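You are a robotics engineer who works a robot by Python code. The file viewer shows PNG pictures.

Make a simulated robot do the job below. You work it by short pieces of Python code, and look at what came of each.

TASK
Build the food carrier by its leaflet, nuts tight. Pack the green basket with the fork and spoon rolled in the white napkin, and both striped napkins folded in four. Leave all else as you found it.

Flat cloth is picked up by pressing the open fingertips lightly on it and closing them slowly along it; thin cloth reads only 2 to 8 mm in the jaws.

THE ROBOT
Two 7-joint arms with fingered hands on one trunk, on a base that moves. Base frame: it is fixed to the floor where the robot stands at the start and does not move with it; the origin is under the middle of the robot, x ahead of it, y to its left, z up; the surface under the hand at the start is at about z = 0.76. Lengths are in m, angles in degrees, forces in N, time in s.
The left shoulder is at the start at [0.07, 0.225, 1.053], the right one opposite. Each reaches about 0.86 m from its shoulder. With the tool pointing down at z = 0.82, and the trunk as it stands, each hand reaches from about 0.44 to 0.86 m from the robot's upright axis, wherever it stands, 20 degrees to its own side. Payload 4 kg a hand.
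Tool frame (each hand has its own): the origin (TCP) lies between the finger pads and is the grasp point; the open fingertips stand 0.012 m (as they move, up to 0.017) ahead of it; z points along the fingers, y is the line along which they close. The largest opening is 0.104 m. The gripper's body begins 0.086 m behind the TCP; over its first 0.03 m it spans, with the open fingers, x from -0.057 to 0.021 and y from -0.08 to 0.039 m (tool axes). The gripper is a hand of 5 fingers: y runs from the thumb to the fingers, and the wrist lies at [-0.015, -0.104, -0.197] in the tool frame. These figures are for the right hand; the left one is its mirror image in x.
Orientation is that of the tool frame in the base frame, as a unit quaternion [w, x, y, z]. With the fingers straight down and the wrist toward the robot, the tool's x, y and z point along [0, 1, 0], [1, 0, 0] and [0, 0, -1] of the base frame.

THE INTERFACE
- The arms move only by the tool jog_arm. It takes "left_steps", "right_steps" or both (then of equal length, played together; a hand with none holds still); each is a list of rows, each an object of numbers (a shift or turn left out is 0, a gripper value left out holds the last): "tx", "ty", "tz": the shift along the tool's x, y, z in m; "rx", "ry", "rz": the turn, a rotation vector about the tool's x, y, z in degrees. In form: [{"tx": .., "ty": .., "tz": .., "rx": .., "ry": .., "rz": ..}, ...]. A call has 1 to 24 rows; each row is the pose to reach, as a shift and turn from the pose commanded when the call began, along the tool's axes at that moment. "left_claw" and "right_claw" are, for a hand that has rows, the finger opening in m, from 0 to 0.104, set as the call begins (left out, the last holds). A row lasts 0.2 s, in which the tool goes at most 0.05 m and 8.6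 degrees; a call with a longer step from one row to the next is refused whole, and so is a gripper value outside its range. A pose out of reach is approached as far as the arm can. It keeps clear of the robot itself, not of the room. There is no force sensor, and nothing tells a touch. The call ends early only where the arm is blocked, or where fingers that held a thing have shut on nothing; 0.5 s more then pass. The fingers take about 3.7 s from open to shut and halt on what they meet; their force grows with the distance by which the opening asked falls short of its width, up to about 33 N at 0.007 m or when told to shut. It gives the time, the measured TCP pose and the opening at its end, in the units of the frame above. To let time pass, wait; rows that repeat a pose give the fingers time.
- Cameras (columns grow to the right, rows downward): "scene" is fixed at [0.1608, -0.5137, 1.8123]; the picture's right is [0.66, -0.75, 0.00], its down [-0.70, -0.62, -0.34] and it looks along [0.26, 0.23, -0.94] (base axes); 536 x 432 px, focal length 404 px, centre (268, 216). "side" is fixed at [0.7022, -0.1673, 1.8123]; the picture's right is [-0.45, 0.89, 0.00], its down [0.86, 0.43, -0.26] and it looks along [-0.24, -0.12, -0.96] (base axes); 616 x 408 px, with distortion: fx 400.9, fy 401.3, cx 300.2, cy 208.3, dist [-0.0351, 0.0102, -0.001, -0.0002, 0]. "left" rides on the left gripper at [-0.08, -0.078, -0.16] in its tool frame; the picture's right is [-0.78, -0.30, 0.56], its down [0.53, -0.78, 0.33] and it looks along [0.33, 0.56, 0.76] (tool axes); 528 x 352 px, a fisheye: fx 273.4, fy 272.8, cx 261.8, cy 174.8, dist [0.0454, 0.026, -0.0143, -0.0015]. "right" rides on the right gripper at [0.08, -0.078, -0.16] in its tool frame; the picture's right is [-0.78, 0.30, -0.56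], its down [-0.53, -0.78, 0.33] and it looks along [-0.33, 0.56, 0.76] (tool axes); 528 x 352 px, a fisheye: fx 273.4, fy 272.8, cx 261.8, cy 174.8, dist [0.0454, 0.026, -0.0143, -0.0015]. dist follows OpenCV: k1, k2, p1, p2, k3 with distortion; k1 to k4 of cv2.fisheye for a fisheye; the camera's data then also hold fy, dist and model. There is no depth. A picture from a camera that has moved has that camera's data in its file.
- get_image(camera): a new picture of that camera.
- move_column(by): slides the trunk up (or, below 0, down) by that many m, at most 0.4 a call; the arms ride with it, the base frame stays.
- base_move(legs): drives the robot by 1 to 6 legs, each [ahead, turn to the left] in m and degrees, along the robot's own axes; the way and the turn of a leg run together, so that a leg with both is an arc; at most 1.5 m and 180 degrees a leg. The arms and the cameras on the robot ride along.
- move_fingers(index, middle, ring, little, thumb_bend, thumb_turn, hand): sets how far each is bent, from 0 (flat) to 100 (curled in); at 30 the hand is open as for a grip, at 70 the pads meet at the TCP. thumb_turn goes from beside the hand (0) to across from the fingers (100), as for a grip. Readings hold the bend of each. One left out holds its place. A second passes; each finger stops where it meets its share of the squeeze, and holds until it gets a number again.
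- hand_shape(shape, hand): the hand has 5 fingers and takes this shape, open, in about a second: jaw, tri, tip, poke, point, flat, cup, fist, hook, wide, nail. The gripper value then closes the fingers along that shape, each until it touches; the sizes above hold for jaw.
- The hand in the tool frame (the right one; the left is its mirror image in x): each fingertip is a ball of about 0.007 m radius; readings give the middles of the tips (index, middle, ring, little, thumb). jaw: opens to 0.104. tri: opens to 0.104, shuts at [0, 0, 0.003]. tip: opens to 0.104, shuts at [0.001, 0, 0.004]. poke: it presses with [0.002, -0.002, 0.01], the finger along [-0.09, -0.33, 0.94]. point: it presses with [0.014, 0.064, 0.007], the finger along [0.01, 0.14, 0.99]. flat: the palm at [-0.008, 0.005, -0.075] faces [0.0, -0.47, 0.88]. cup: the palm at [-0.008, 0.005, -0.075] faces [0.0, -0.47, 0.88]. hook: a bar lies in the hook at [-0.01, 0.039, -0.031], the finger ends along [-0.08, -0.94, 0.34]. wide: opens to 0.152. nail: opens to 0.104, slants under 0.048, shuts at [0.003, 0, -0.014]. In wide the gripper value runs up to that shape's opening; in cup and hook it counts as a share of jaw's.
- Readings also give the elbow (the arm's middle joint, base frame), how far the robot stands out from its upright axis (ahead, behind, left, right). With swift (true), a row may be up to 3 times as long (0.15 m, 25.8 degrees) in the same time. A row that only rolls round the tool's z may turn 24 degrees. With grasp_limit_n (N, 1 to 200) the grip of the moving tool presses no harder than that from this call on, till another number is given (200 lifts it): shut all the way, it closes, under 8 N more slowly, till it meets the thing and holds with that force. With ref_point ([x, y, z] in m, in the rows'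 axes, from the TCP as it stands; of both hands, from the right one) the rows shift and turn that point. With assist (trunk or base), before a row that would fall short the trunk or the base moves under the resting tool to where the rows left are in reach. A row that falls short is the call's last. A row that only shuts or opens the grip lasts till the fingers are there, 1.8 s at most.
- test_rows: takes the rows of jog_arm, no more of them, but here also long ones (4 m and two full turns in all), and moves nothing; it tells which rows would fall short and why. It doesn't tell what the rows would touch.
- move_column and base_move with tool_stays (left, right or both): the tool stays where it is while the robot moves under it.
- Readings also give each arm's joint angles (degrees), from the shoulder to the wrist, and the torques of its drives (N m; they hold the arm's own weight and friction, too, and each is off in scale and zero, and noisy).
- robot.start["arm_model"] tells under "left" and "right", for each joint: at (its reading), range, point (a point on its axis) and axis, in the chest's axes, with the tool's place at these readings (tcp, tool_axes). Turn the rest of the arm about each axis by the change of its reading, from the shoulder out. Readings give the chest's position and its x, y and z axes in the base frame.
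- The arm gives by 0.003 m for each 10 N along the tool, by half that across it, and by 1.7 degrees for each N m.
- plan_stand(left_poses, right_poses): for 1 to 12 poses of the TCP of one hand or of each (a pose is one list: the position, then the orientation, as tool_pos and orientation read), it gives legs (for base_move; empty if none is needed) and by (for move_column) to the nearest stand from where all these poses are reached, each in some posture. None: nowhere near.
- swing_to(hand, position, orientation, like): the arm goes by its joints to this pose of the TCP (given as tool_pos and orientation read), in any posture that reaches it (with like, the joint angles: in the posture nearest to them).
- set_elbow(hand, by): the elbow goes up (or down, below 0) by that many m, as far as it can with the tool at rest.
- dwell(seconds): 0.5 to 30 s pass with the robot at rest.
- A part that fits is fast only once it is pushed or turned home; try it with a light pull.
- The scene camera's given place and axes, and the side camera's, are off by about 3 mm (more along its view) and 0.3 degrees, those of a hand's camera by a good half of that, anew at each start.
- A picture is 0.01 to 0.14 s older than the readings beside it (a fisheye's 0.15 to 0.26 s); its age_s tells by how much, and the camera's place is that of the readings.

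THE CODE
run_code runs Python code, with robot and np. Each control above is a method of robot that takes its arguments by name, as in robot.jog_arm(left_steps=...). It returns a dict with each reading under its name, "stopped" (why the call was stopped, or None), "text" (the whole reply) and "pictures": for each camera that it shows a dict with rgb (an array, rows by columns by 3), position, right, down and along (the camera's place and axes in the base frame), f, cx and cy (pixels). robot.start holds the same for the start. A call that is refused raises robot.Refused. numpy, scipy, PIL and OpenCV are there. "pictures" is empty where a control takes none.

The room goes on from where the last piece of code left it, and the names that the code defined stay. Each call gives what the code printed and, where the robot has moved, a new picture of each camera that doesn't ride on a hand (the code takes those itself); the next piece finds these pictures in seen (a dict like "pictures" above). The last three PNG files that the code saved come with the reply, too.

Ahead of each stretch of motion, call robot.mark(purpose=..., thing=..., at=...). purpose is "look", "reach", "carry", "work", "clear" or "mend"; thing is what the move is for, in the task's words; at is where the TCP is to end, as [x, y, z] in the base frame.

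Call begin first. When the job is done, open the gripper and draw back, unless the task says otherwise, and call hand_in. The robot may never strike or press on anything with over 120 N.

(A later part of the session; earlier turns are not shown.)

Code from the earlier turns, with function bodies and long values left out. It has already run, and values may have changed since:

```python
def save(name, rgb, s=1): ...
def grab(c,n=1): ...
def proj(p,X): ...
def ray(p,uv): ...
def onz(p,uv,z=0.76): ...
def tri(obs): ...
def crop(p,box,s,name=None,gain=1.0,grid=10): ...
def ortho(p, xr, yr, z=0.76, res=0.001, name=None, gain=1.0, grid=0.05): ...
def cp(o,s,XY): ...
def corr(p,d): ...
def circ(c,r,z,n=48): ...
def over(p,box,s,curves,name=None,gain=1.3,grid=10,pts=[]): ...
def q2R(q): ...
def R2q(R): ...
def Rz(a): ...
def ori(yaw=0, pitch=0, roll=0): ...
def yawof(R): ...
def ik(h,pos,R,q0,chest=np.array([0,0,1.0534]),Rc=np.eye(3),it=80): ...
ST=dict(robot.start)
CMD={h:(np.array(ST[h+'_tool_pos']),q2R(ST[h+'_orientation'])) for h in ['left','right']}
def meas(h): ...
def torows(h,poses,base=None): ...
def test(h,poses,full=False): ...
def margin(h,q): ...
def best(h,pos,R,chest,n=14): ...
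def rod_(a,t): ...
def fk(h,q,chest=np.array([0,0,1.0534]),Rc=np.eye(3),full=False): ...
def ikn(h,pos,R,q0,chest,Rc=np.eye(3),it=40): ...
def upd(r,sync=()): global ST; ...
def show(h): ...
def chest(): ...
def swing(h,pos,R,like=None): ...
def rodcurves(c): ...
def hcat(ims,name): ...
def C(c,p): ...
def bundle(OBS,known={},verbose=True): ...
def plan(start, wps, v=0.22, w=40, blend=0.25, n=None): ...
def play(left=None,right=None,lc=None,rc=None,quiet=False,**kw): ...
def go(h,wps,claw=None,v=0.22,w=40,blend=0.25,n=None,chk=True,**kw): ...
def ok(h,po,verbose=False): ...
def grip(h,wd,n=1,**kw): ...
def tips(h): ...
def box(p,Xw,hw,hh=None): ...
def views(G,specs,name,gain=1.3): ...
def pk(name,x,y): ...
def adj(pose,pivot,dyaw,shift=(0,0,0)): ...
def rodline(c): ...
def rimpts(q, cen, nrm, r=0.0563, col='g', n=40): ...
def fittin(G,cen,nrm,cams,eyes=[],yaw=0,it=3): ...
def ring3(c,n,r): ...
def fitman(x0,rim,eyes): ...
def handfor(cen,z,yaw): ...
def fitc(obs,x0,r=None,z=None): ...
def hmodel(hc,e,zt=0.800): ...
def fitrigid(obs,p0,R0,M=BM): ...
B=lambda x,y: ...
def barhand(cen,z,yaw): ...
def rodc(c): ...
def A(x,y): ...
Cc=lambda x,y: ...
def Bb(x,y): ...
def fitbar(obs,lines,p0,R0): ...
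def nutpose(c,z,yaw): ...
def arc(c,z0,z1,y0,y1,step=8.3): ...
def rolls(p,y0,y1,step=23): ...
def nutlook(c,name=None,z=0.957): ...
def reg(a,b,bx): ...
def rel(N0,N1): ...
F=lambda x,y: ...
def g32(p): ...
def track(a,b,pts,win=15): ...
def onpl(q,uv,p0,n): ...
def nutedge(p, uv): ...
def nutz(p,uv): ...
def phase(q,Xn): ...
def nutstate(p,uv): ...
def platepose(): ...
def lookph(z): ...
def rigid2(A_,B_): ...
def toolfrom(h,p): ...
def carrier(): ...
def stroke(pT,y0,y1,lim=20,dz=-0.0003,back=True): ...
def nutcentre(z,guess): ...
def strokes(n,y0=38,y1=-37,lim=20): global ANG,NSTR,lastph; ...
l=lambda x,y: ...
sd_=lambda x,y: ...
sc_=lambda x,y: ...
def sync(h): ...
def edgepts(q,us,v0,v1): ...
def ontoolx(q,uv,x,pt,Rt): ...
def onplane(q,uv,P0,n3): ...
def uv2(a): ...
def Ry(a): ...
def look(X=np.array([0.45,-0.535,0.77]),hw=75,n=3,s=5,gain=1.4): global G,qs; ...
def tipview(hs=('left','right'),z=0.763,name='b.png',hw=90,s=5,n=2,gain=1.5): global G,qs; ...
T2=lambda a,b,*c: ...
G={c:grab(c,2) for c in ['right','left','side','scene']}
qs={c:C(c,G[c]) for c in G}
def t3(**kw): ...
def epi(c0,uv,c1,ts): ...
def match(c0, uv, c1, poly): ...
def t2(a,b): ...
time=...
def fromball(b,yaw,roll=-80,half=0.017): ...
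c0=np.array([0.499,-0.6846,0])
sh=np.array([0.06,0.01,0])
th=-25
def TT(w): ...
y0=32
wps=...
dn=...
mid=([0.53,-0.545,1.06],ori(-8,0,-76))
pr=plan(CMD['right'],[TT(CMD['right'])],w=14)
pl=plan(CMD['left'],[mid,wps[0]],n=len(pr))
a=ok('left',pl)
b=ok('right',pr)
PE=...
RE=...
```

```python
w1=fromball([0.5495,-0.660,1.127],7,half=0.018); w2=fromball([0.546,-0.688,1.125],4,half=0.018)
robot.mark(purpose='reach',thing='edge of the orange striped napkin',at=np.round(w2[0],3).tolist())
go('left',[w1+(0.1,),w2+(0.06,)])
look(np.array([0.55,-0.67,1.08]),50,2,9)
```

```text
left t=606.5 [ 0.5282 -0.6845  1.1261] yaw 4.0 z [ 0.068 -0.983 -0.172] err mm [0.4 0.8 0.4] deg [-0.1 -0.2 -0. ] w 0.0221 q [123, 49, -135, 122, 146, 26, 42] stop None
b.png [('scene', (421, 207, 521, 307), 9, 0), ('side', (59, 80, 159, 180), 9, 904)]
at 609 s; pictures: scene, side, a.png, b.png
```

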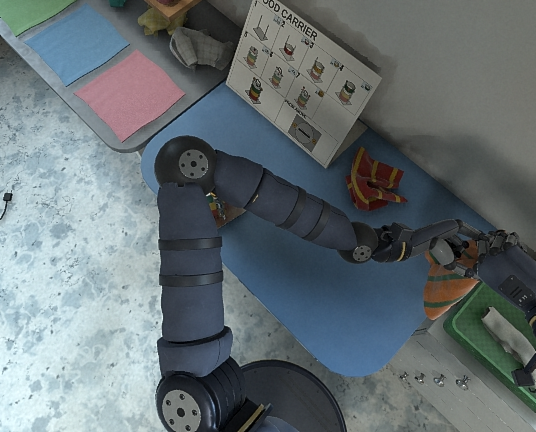

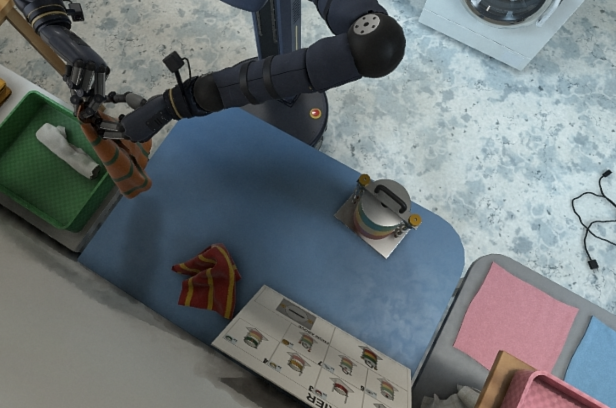

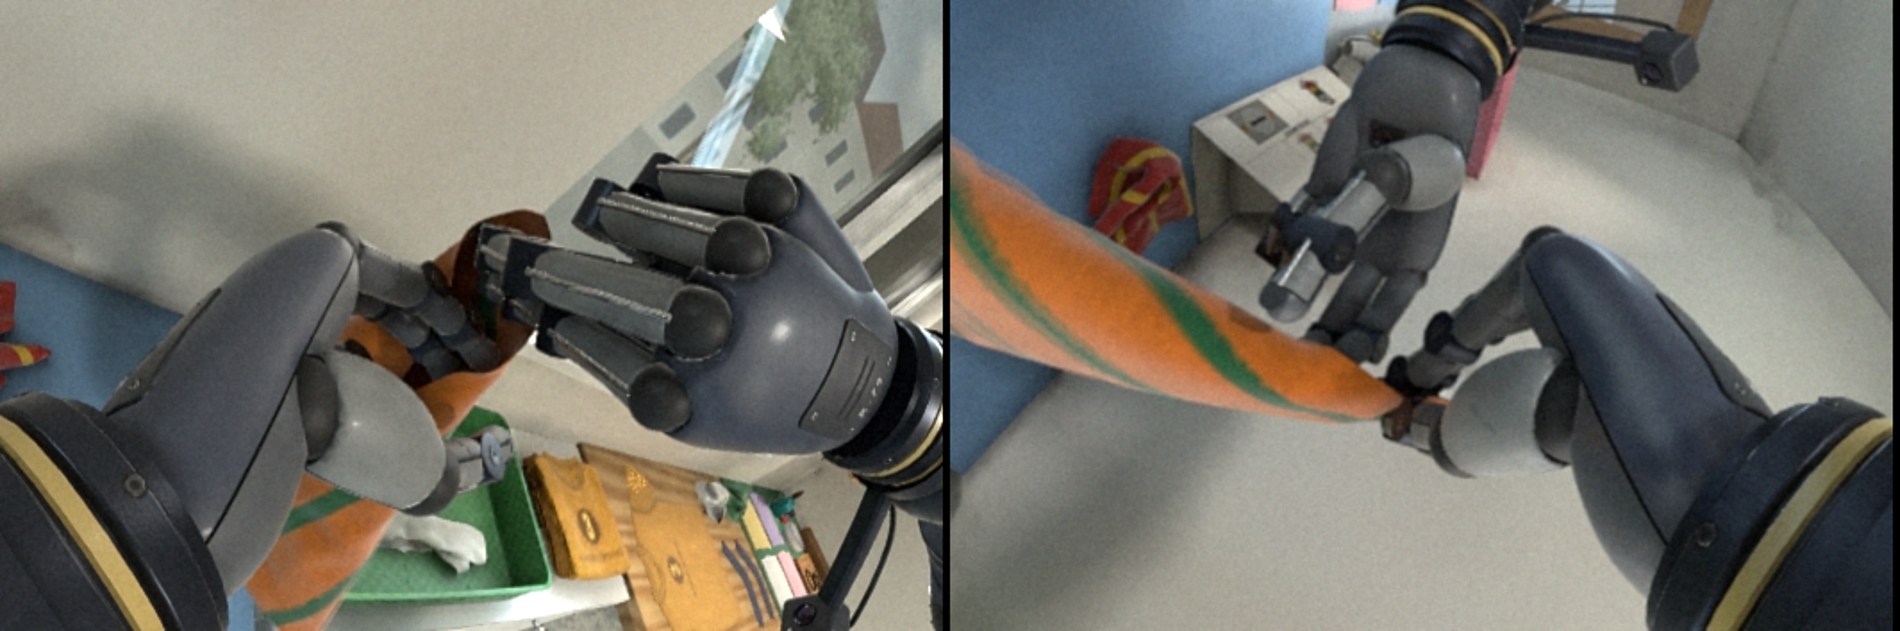

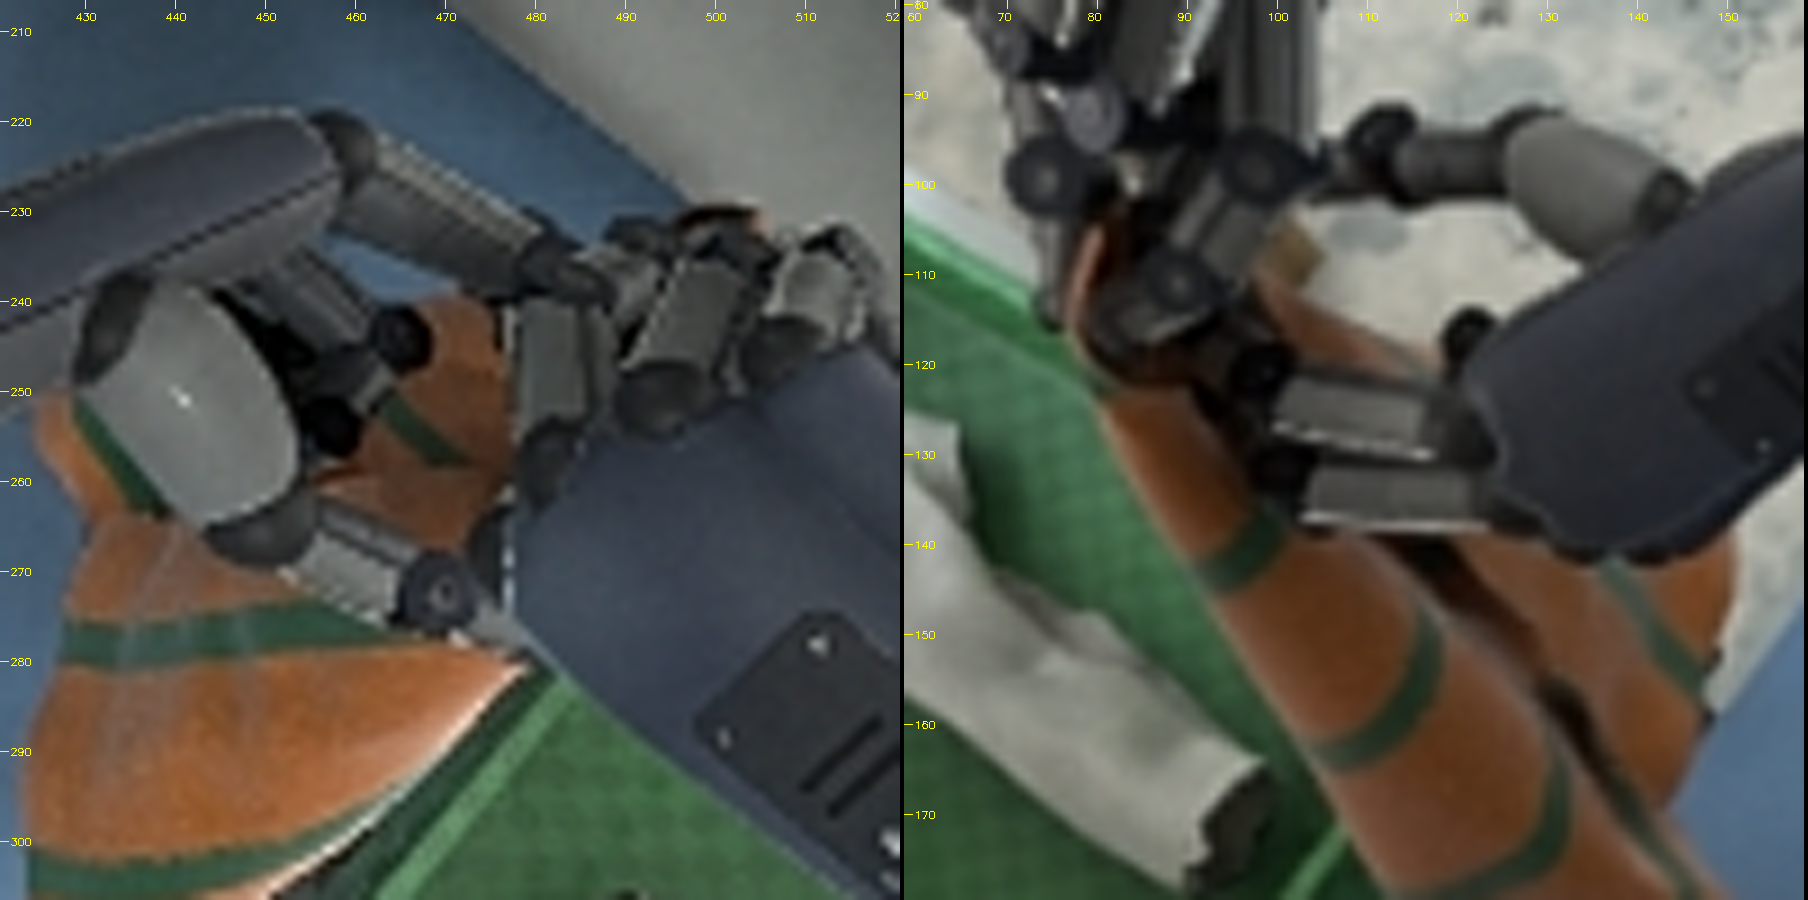

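```python
w1=fromball([0.538,-0.700,1.105],0,half=0.018); w2=fromball([0.528,-0.700,1.045],-8,half=0.018)
robot.mark(purpose='reach',thing='second corner of the orange striped napkin',at=np.round(w2[0],3).tolist())
go('left',[w1+(0.06,),w2+(0.07,)])
look(np.array([0.54,-0.68,1.03]),50,2,9)
```

```text
left t=611.9 [ 0.5102 -0.6935  1.0464] yaw -8.1 z [-0.138 -0.975 -0.174] err mm [-0.5  0.1  0.7] deg [-0.  -0.1 -0.1] w 0.0221 q [94, 54, -116, 114, 105, 14, 64] stop None
b.png [('scene', (410, 220, 510, 320), 9, 0), ('side', (68, 85, 168, 185), 9, 904)]
at 613 s; pictures: scene, side, a.png, b.png
```

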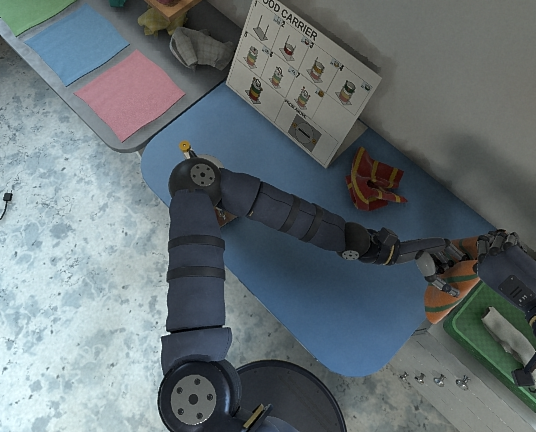

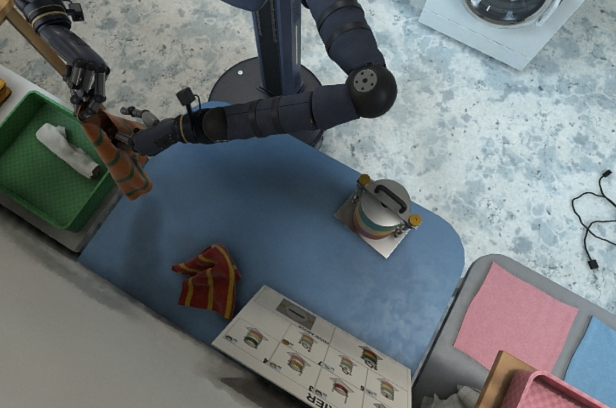

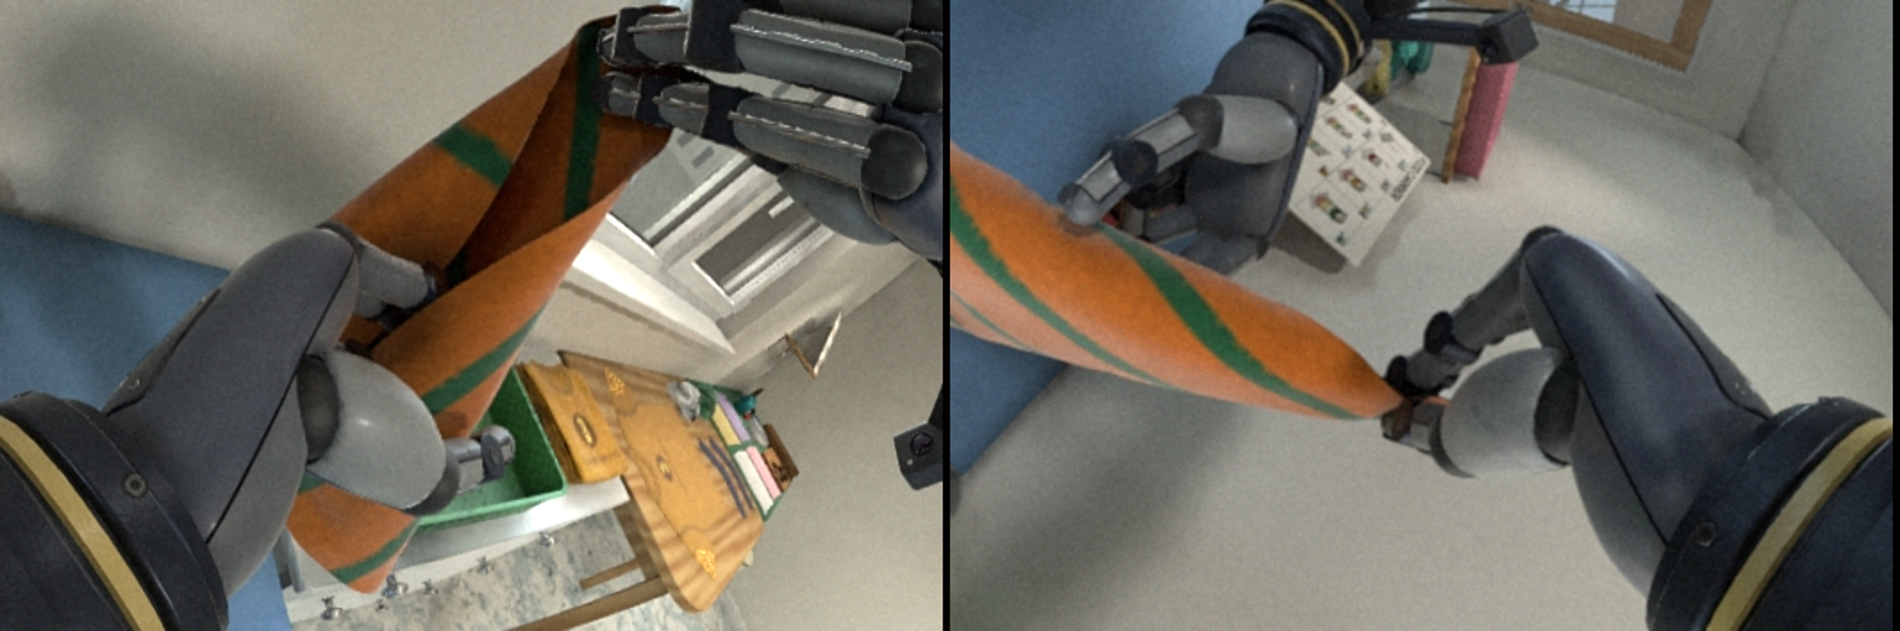

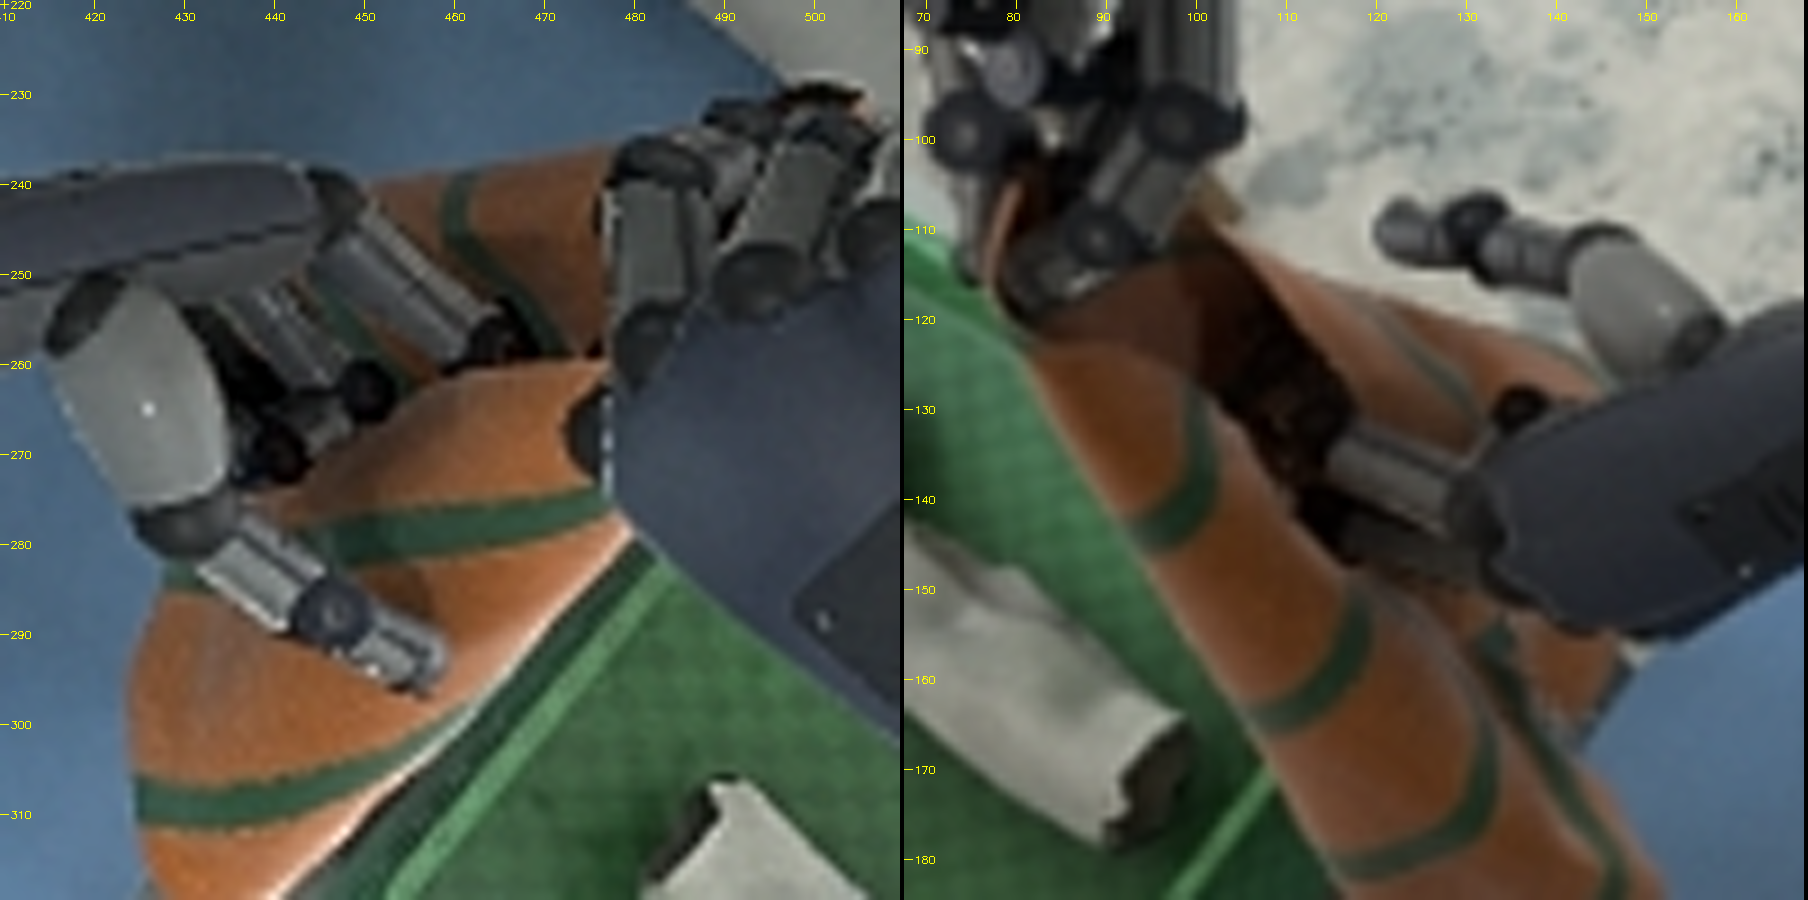

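```python
w1=fromball([0.521,-0.684,1.02],-12,half=0.018); w2=fromball([0.515,-0.668,0.962],-20,half=0.018)
robot.mark(purpose='reach',thing='second corner of the orange striped napkin',at=np.round(w2[0],3).tolist())
go('left',[w1+(0.06,),w2+(0.07,)]); print(ST['left_elbow'])
look(np.array([0.52,-0.66,0.96]),50,2,9)
```

```text
left t=615.0 [ 0.499  -0.658   0.9634] yaw -19.8 z [-0.333 -0.927 -0.172] err mm [-0.4  0.1  0.7] deg [-0.1 -0.1  0.2] w 0.0221 q [92, 50, -128, 100, 52, 32, 110] stop None
[0.31, -0.242, 1.166]
b.png [('scene', (383, 229, 483, 329), 9, 0), ('side', (93, 94, 193, 194), 9, 904)]
at 615 s; pictures: scene, side, a.png, b.png
```

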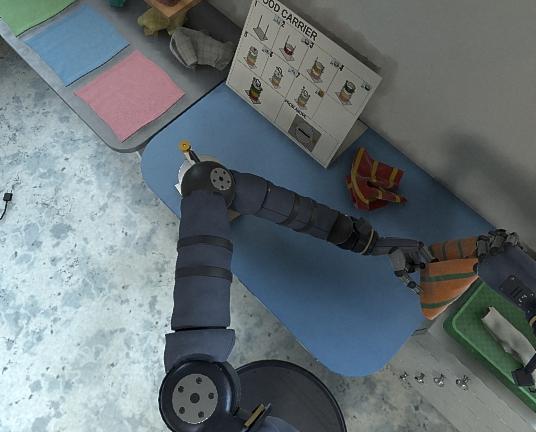

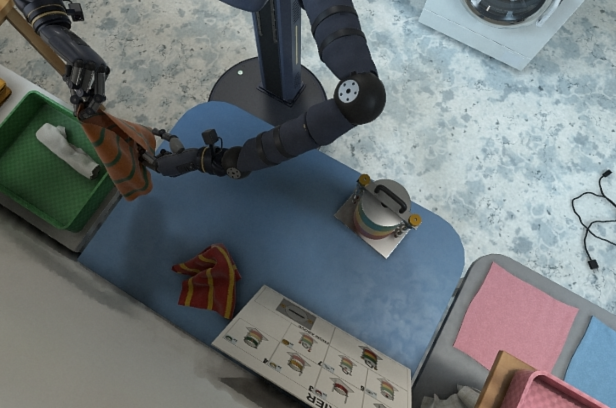

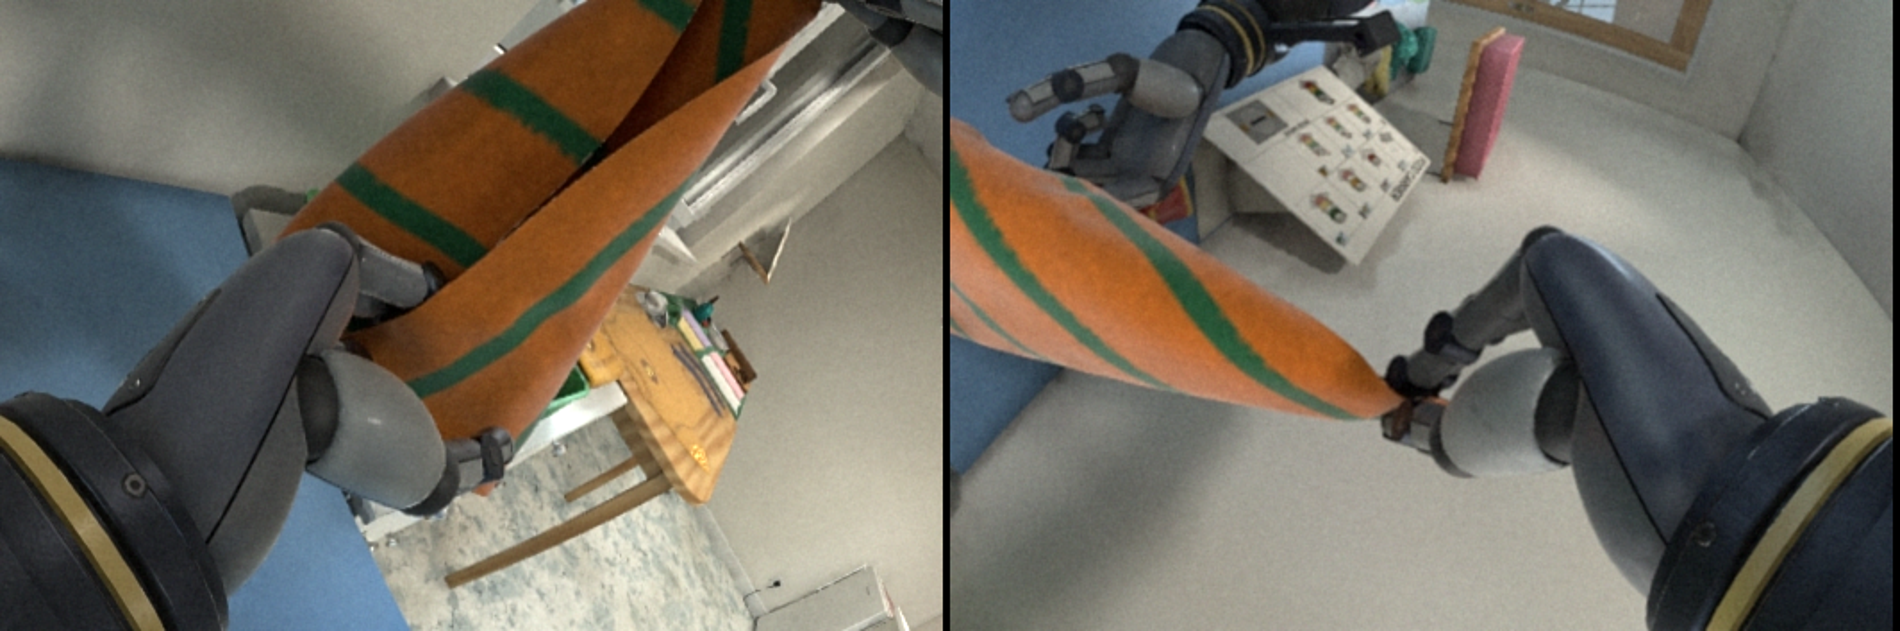

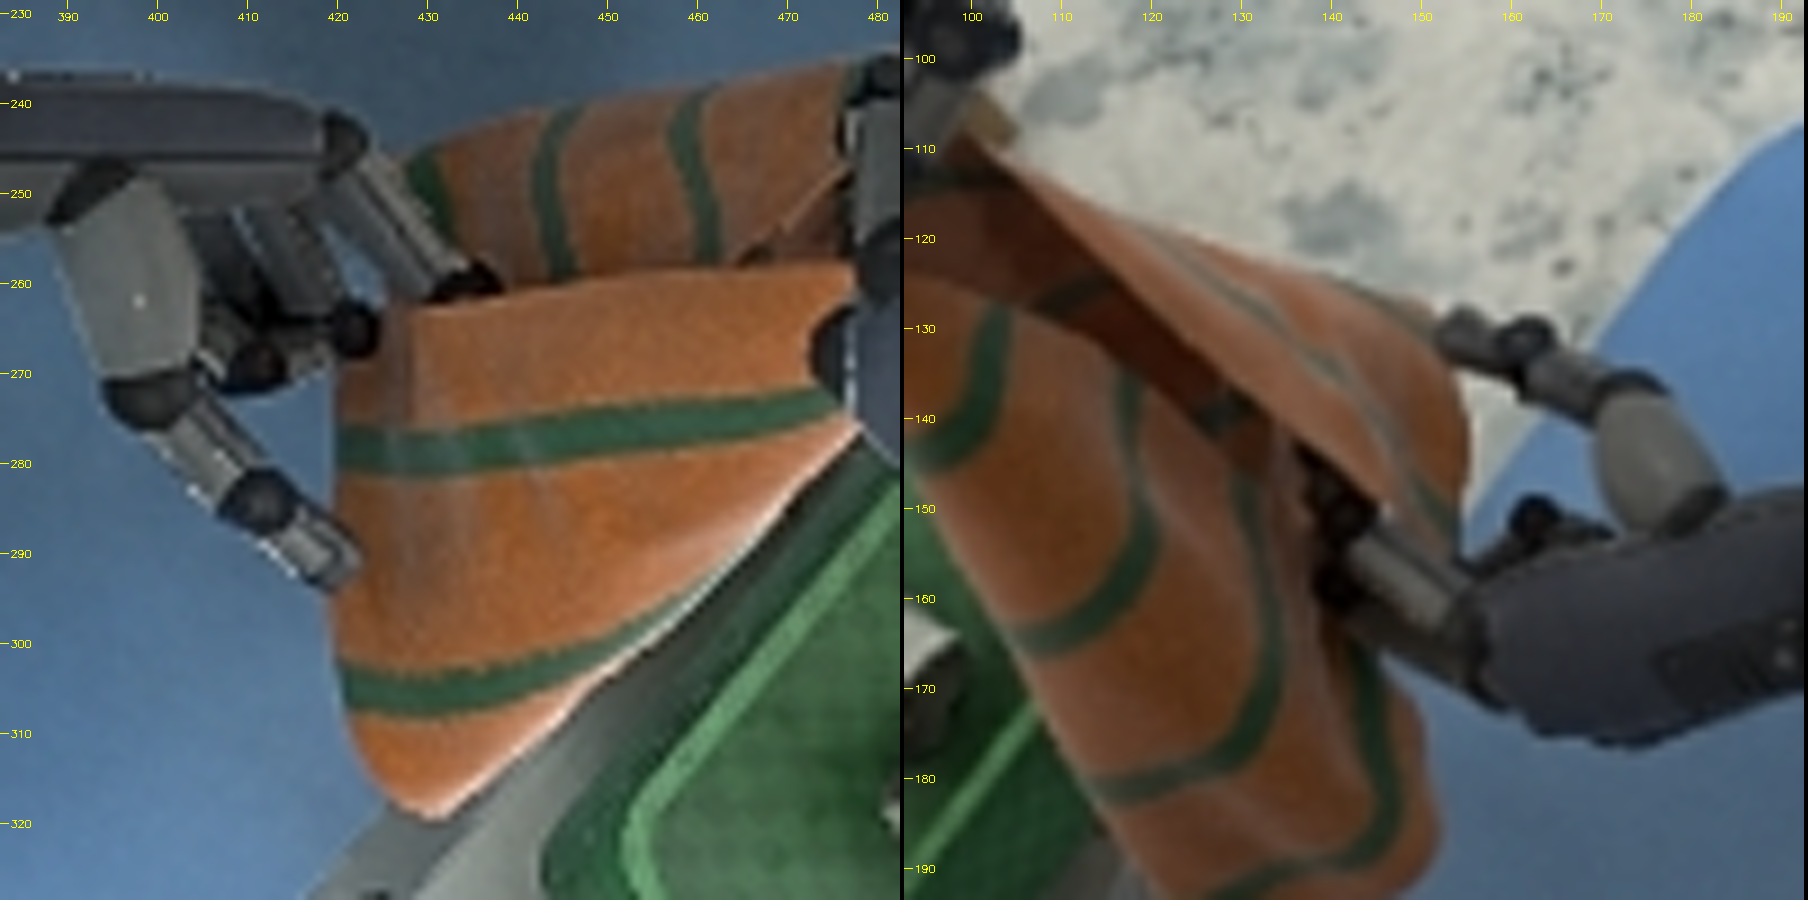

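```python
print([np.round(onz(qs['scene'],uv,0.927),4) for uv in [(420,264),(420,279),(421,305)]])
edL=[(195,187),(220,177),(240,165),(270,145),(300,118),(350,78)]
for uv in [(430,263),(440,261),(450,259.5),(462,258)]: print('edge',uv,match('scene',uv,'left',edL))
stL=[(230,217),(255,206),(280,192),(310,170),(345,140),(385,108)]
for uv in [(426,279),(433,279),(440,278),(450,276)]: print('stripe',uv,match('scene',uv,'left',stL))
print(np.round(tips('left'),4))
crop(qs['left'],(170,110,330,290),6,'a.png',2.0,10);
```

```text
[array([ 0.5429, -0.6265,  0.927 ]), array([ 0.5147, -0.6455,  0.927 ]), array([ 0.4689, -0.6789,  0.927 ])]
edge (430, 263) (array([ 0.5347, -0.6339,  0.9823]), 0.03, array([237.3, 166.6]))
edge (440, 261) (array([ 0.5331, -0.6407,  1.0228]), 0.03, array([288.8, 128.1]))
edge (450, 259.5) (array([ 0.5352, -0.649 ,  1.0506]), 0.04, array([326.3,  97. ]))
edge (462, 258) (array([ 0.5412, -0.6616,  1.0692]), 4.44, array([350.,  78.]))
stripe (426, 279) (array([ 0.517 , -0.6529,  0.9428]), 0.0, array([231.3, 216.4]))
stripe (433, 279) (array([ 0.5103, -0.6573,  0.9825]), 0.01, array([275.8, 194.4]))
stripe (440, 278) (array([ 0.5099, -0.662 ,  1.0094]), 0.04, array([308. , 171.5]))
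stripe (450, 276) (array([ 0.5123, -0.6685,  1.0408]), 0.05, array([345.7, 139.5]))
[[ 0.5144 -0.6693  0.9714]
 [ 0.5142 -0.666   0.9539]
 [ 0.513  -0.6003  0.9485]
 [ 0.5144 -0.5913  0.9379]
 [ 0.4801 -0.6548  0.9625]]
at 615 s; pictures: a.png
```

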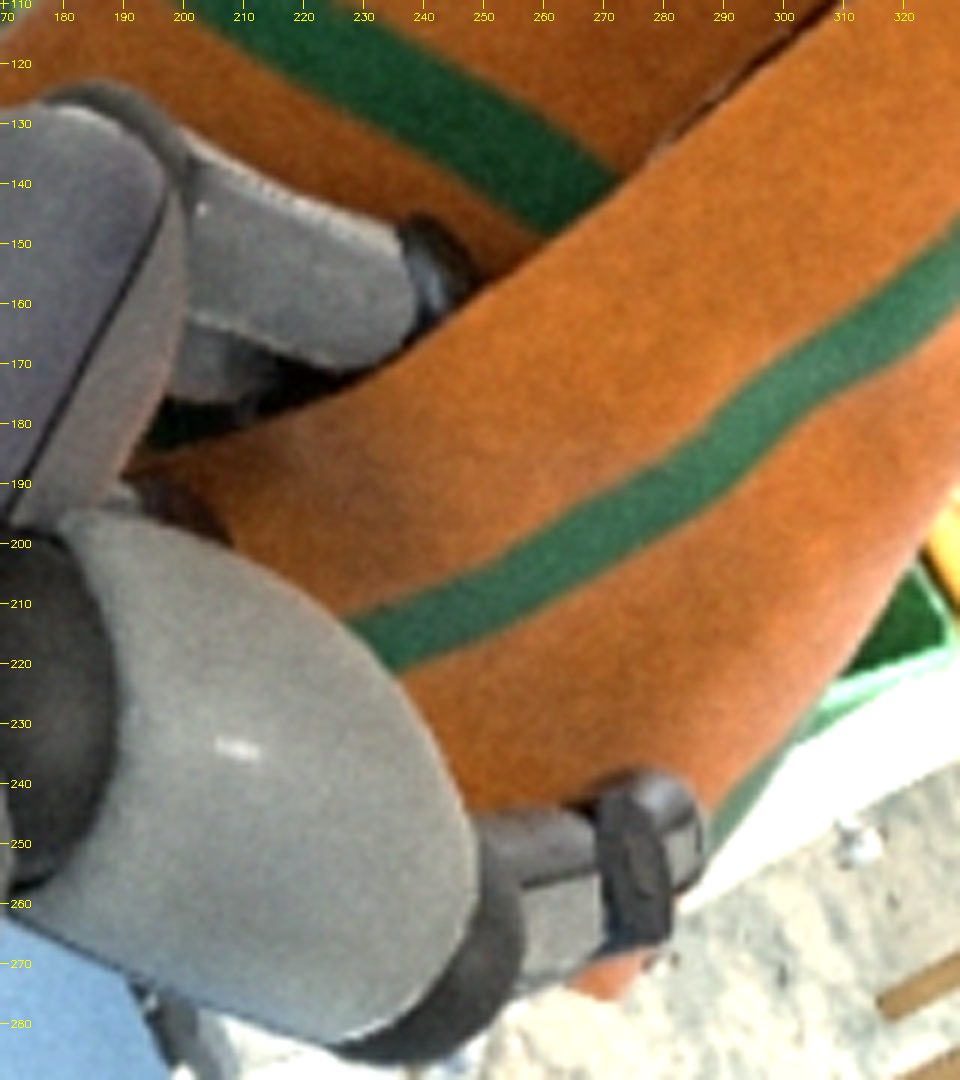

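```python
w2=fromball([0.523,-0.645,0.946],-32,half=0.0125)
robot.mark(purpose='reach',thing='second corner of the orange striped napkin',at=np.round(w2[0],3).tolist())
go('left',[w2+(0.04,)],claw=0.012); print(ST['left_elbow'],np.round(tips('left'),4))
look(np.array([0.52,-0.65,0.95]),40,2,11)
crop(qs['left'],(170,110,330,290),6,'a.png',2.0,10);
```

```text
left t=616.9 [ 0.5144 -0.6351  0.9476] yaw -32.1 z [-0.524 -0.834 -0.173] err mm [-0.1 -0.1  0.9] deg [-0.   0.1 -0.1] w 0.0135 q [90, 45, -127, 83, 30, 49, 131] stop None
[0.33, -0.265, 1.153] [[ 0.5223 -0.6471  0.956 ]
 [ 0.5241 -0.6439  0.9379]
 [ 0.5403 -0.5817  0.9328]
 [ 0.5437 -0.5732  0.9222]
 [ 0.5002 -0.6311  0.9477]]
b.png [('scene', (387, 236, 467, 316), 11, 0), ('side', (108, 108, 188, 188), 11, 884)]
at 617 s; pictures: scene, side, b.png, a.png
```

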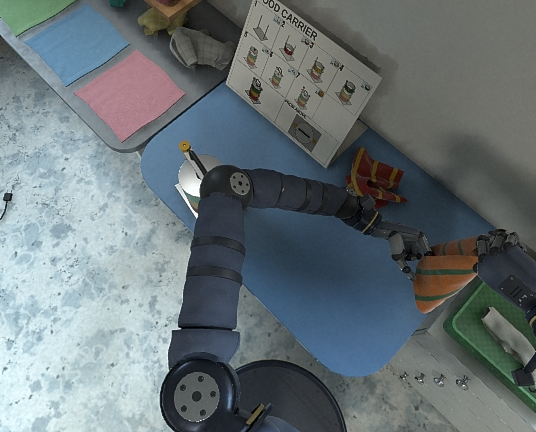

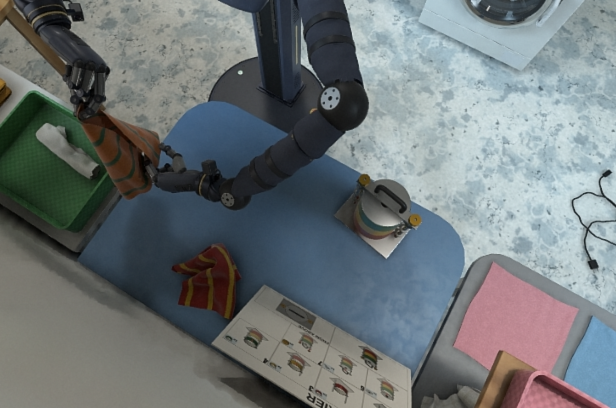

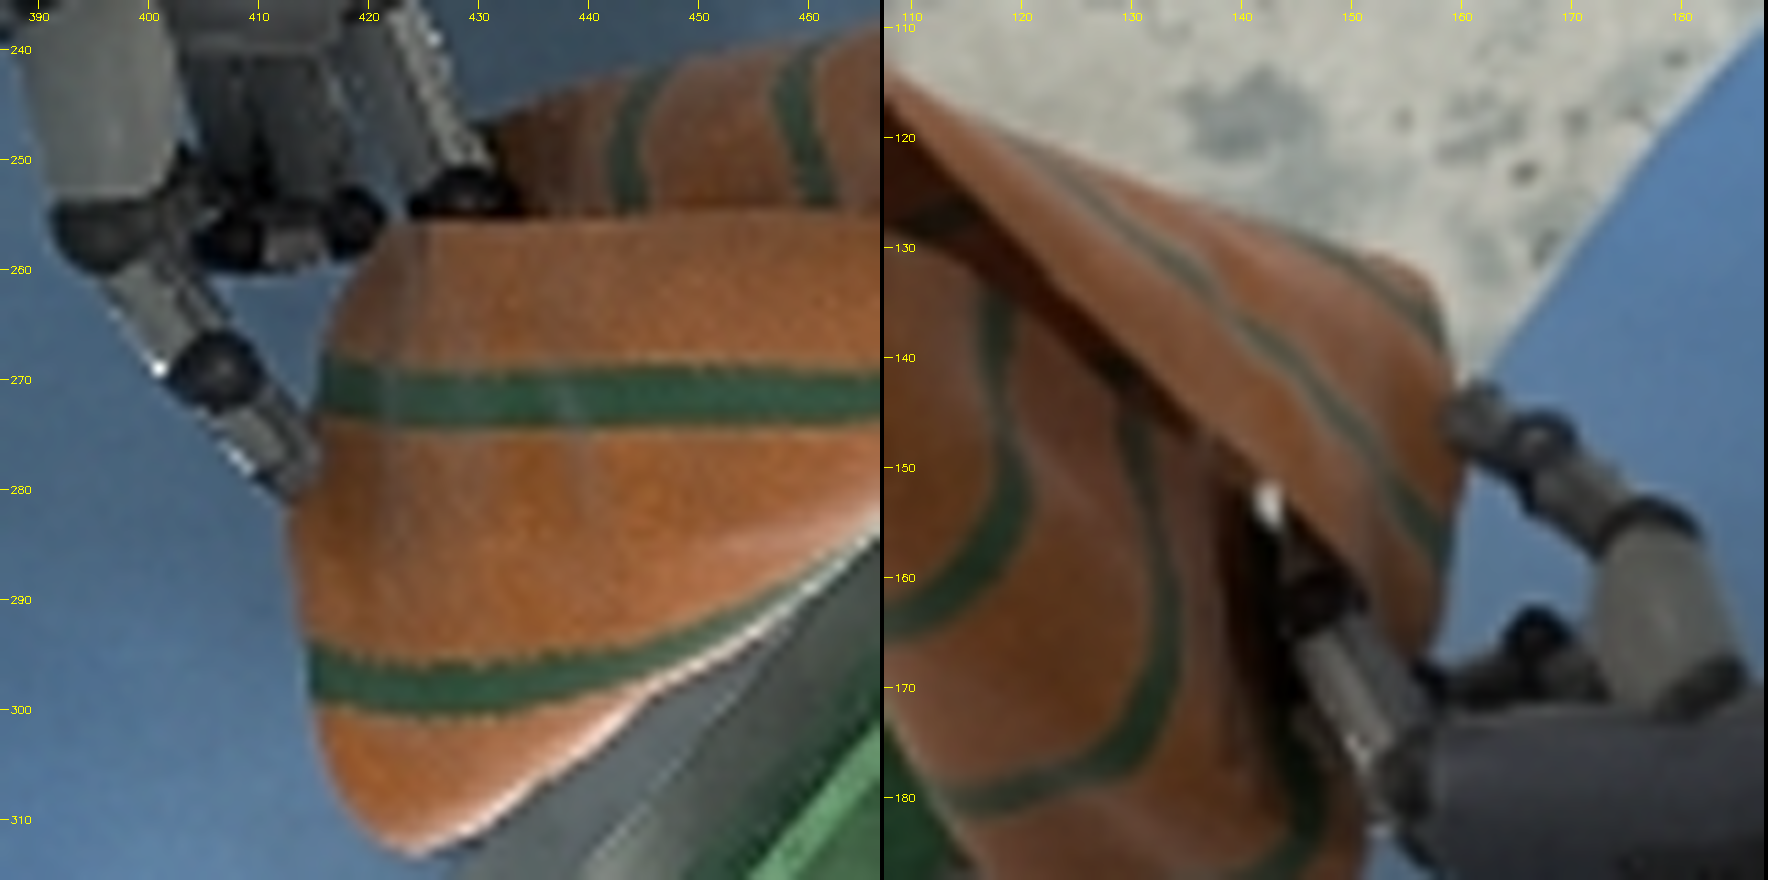

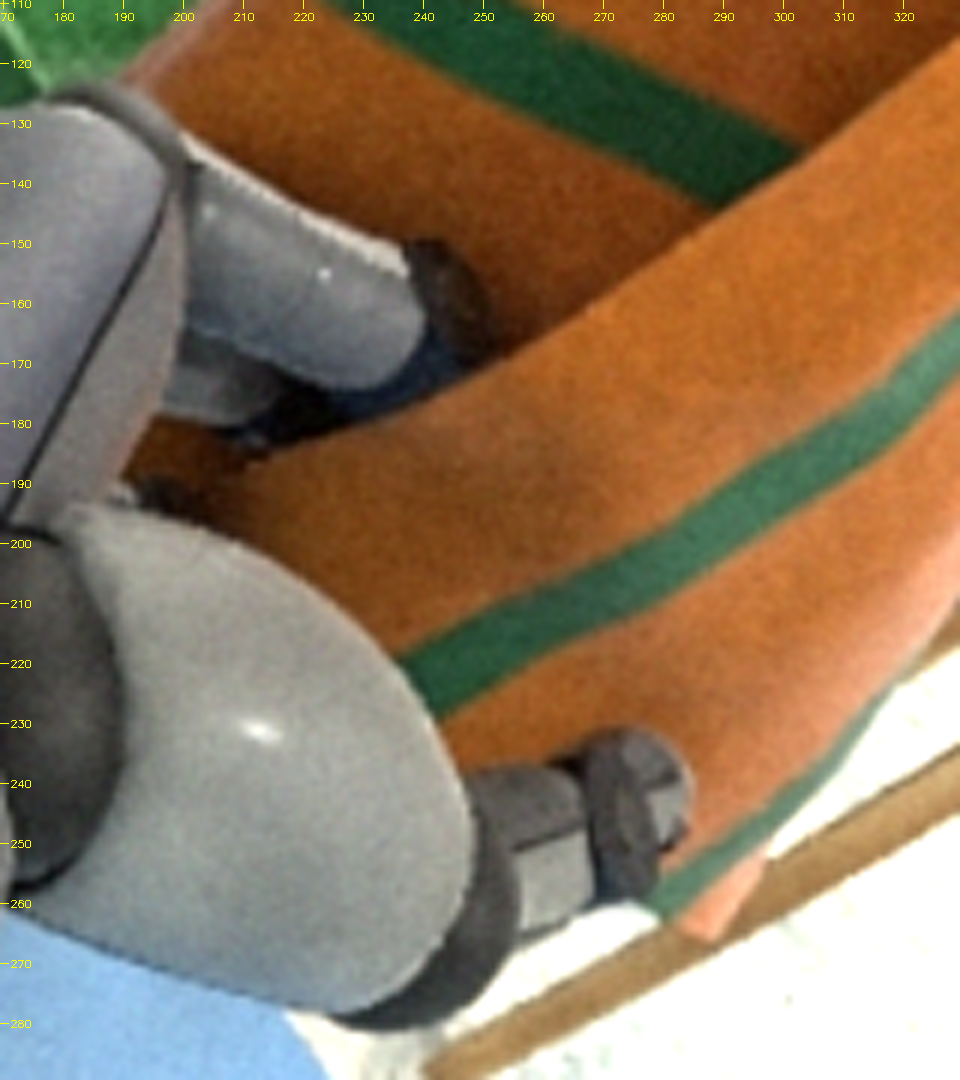

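```python
p,R=CMD['left']
tg=p+np.array([0.012,0.008,0.0])
robot.mark(purpose='reach',thing='second corner of the orange striped napkin',at=np.round(tg,3).tolist())
go('left',[(tg,R,0.05)],quiet=True)
grip('left',0.0,n=2,grasp_limit_n=12); print(np.round(ST['left_fingertips'],4))
look(np.array([0.52,-0.65,0.95]),40,2,11)
crop(qs['left'],(170,110,330,290),6,'a.png',2.0,10);
```

```text
left t=620.6 [ 0.5261 -0.627   0.947 ] yaw -32.0 z [-0.523 -0.835 -0.17 ] err mm [-0.4  0.   0.3] deg [-0.2  0.2 -0. ] w 0.0 q [88, 45, -124, 79, 27, 51, 134] stop None
[[-0.0099  0.0028  0.0034]
 [ 0.0104  0.0021  0.0048]
 [ 0.0233 -0.0061 -0.0622]
 [ 0.0358 -0.0089 -0.0679]
 [ 0.0009 -0.0045  0.0038]]
b.png [('scene', (387, 236, 467, 316), 11, 0), ('side', (108, 108, 188, 188), 11, 884)]
at 622 s; pictures: scene, side, b.png, a.png
```

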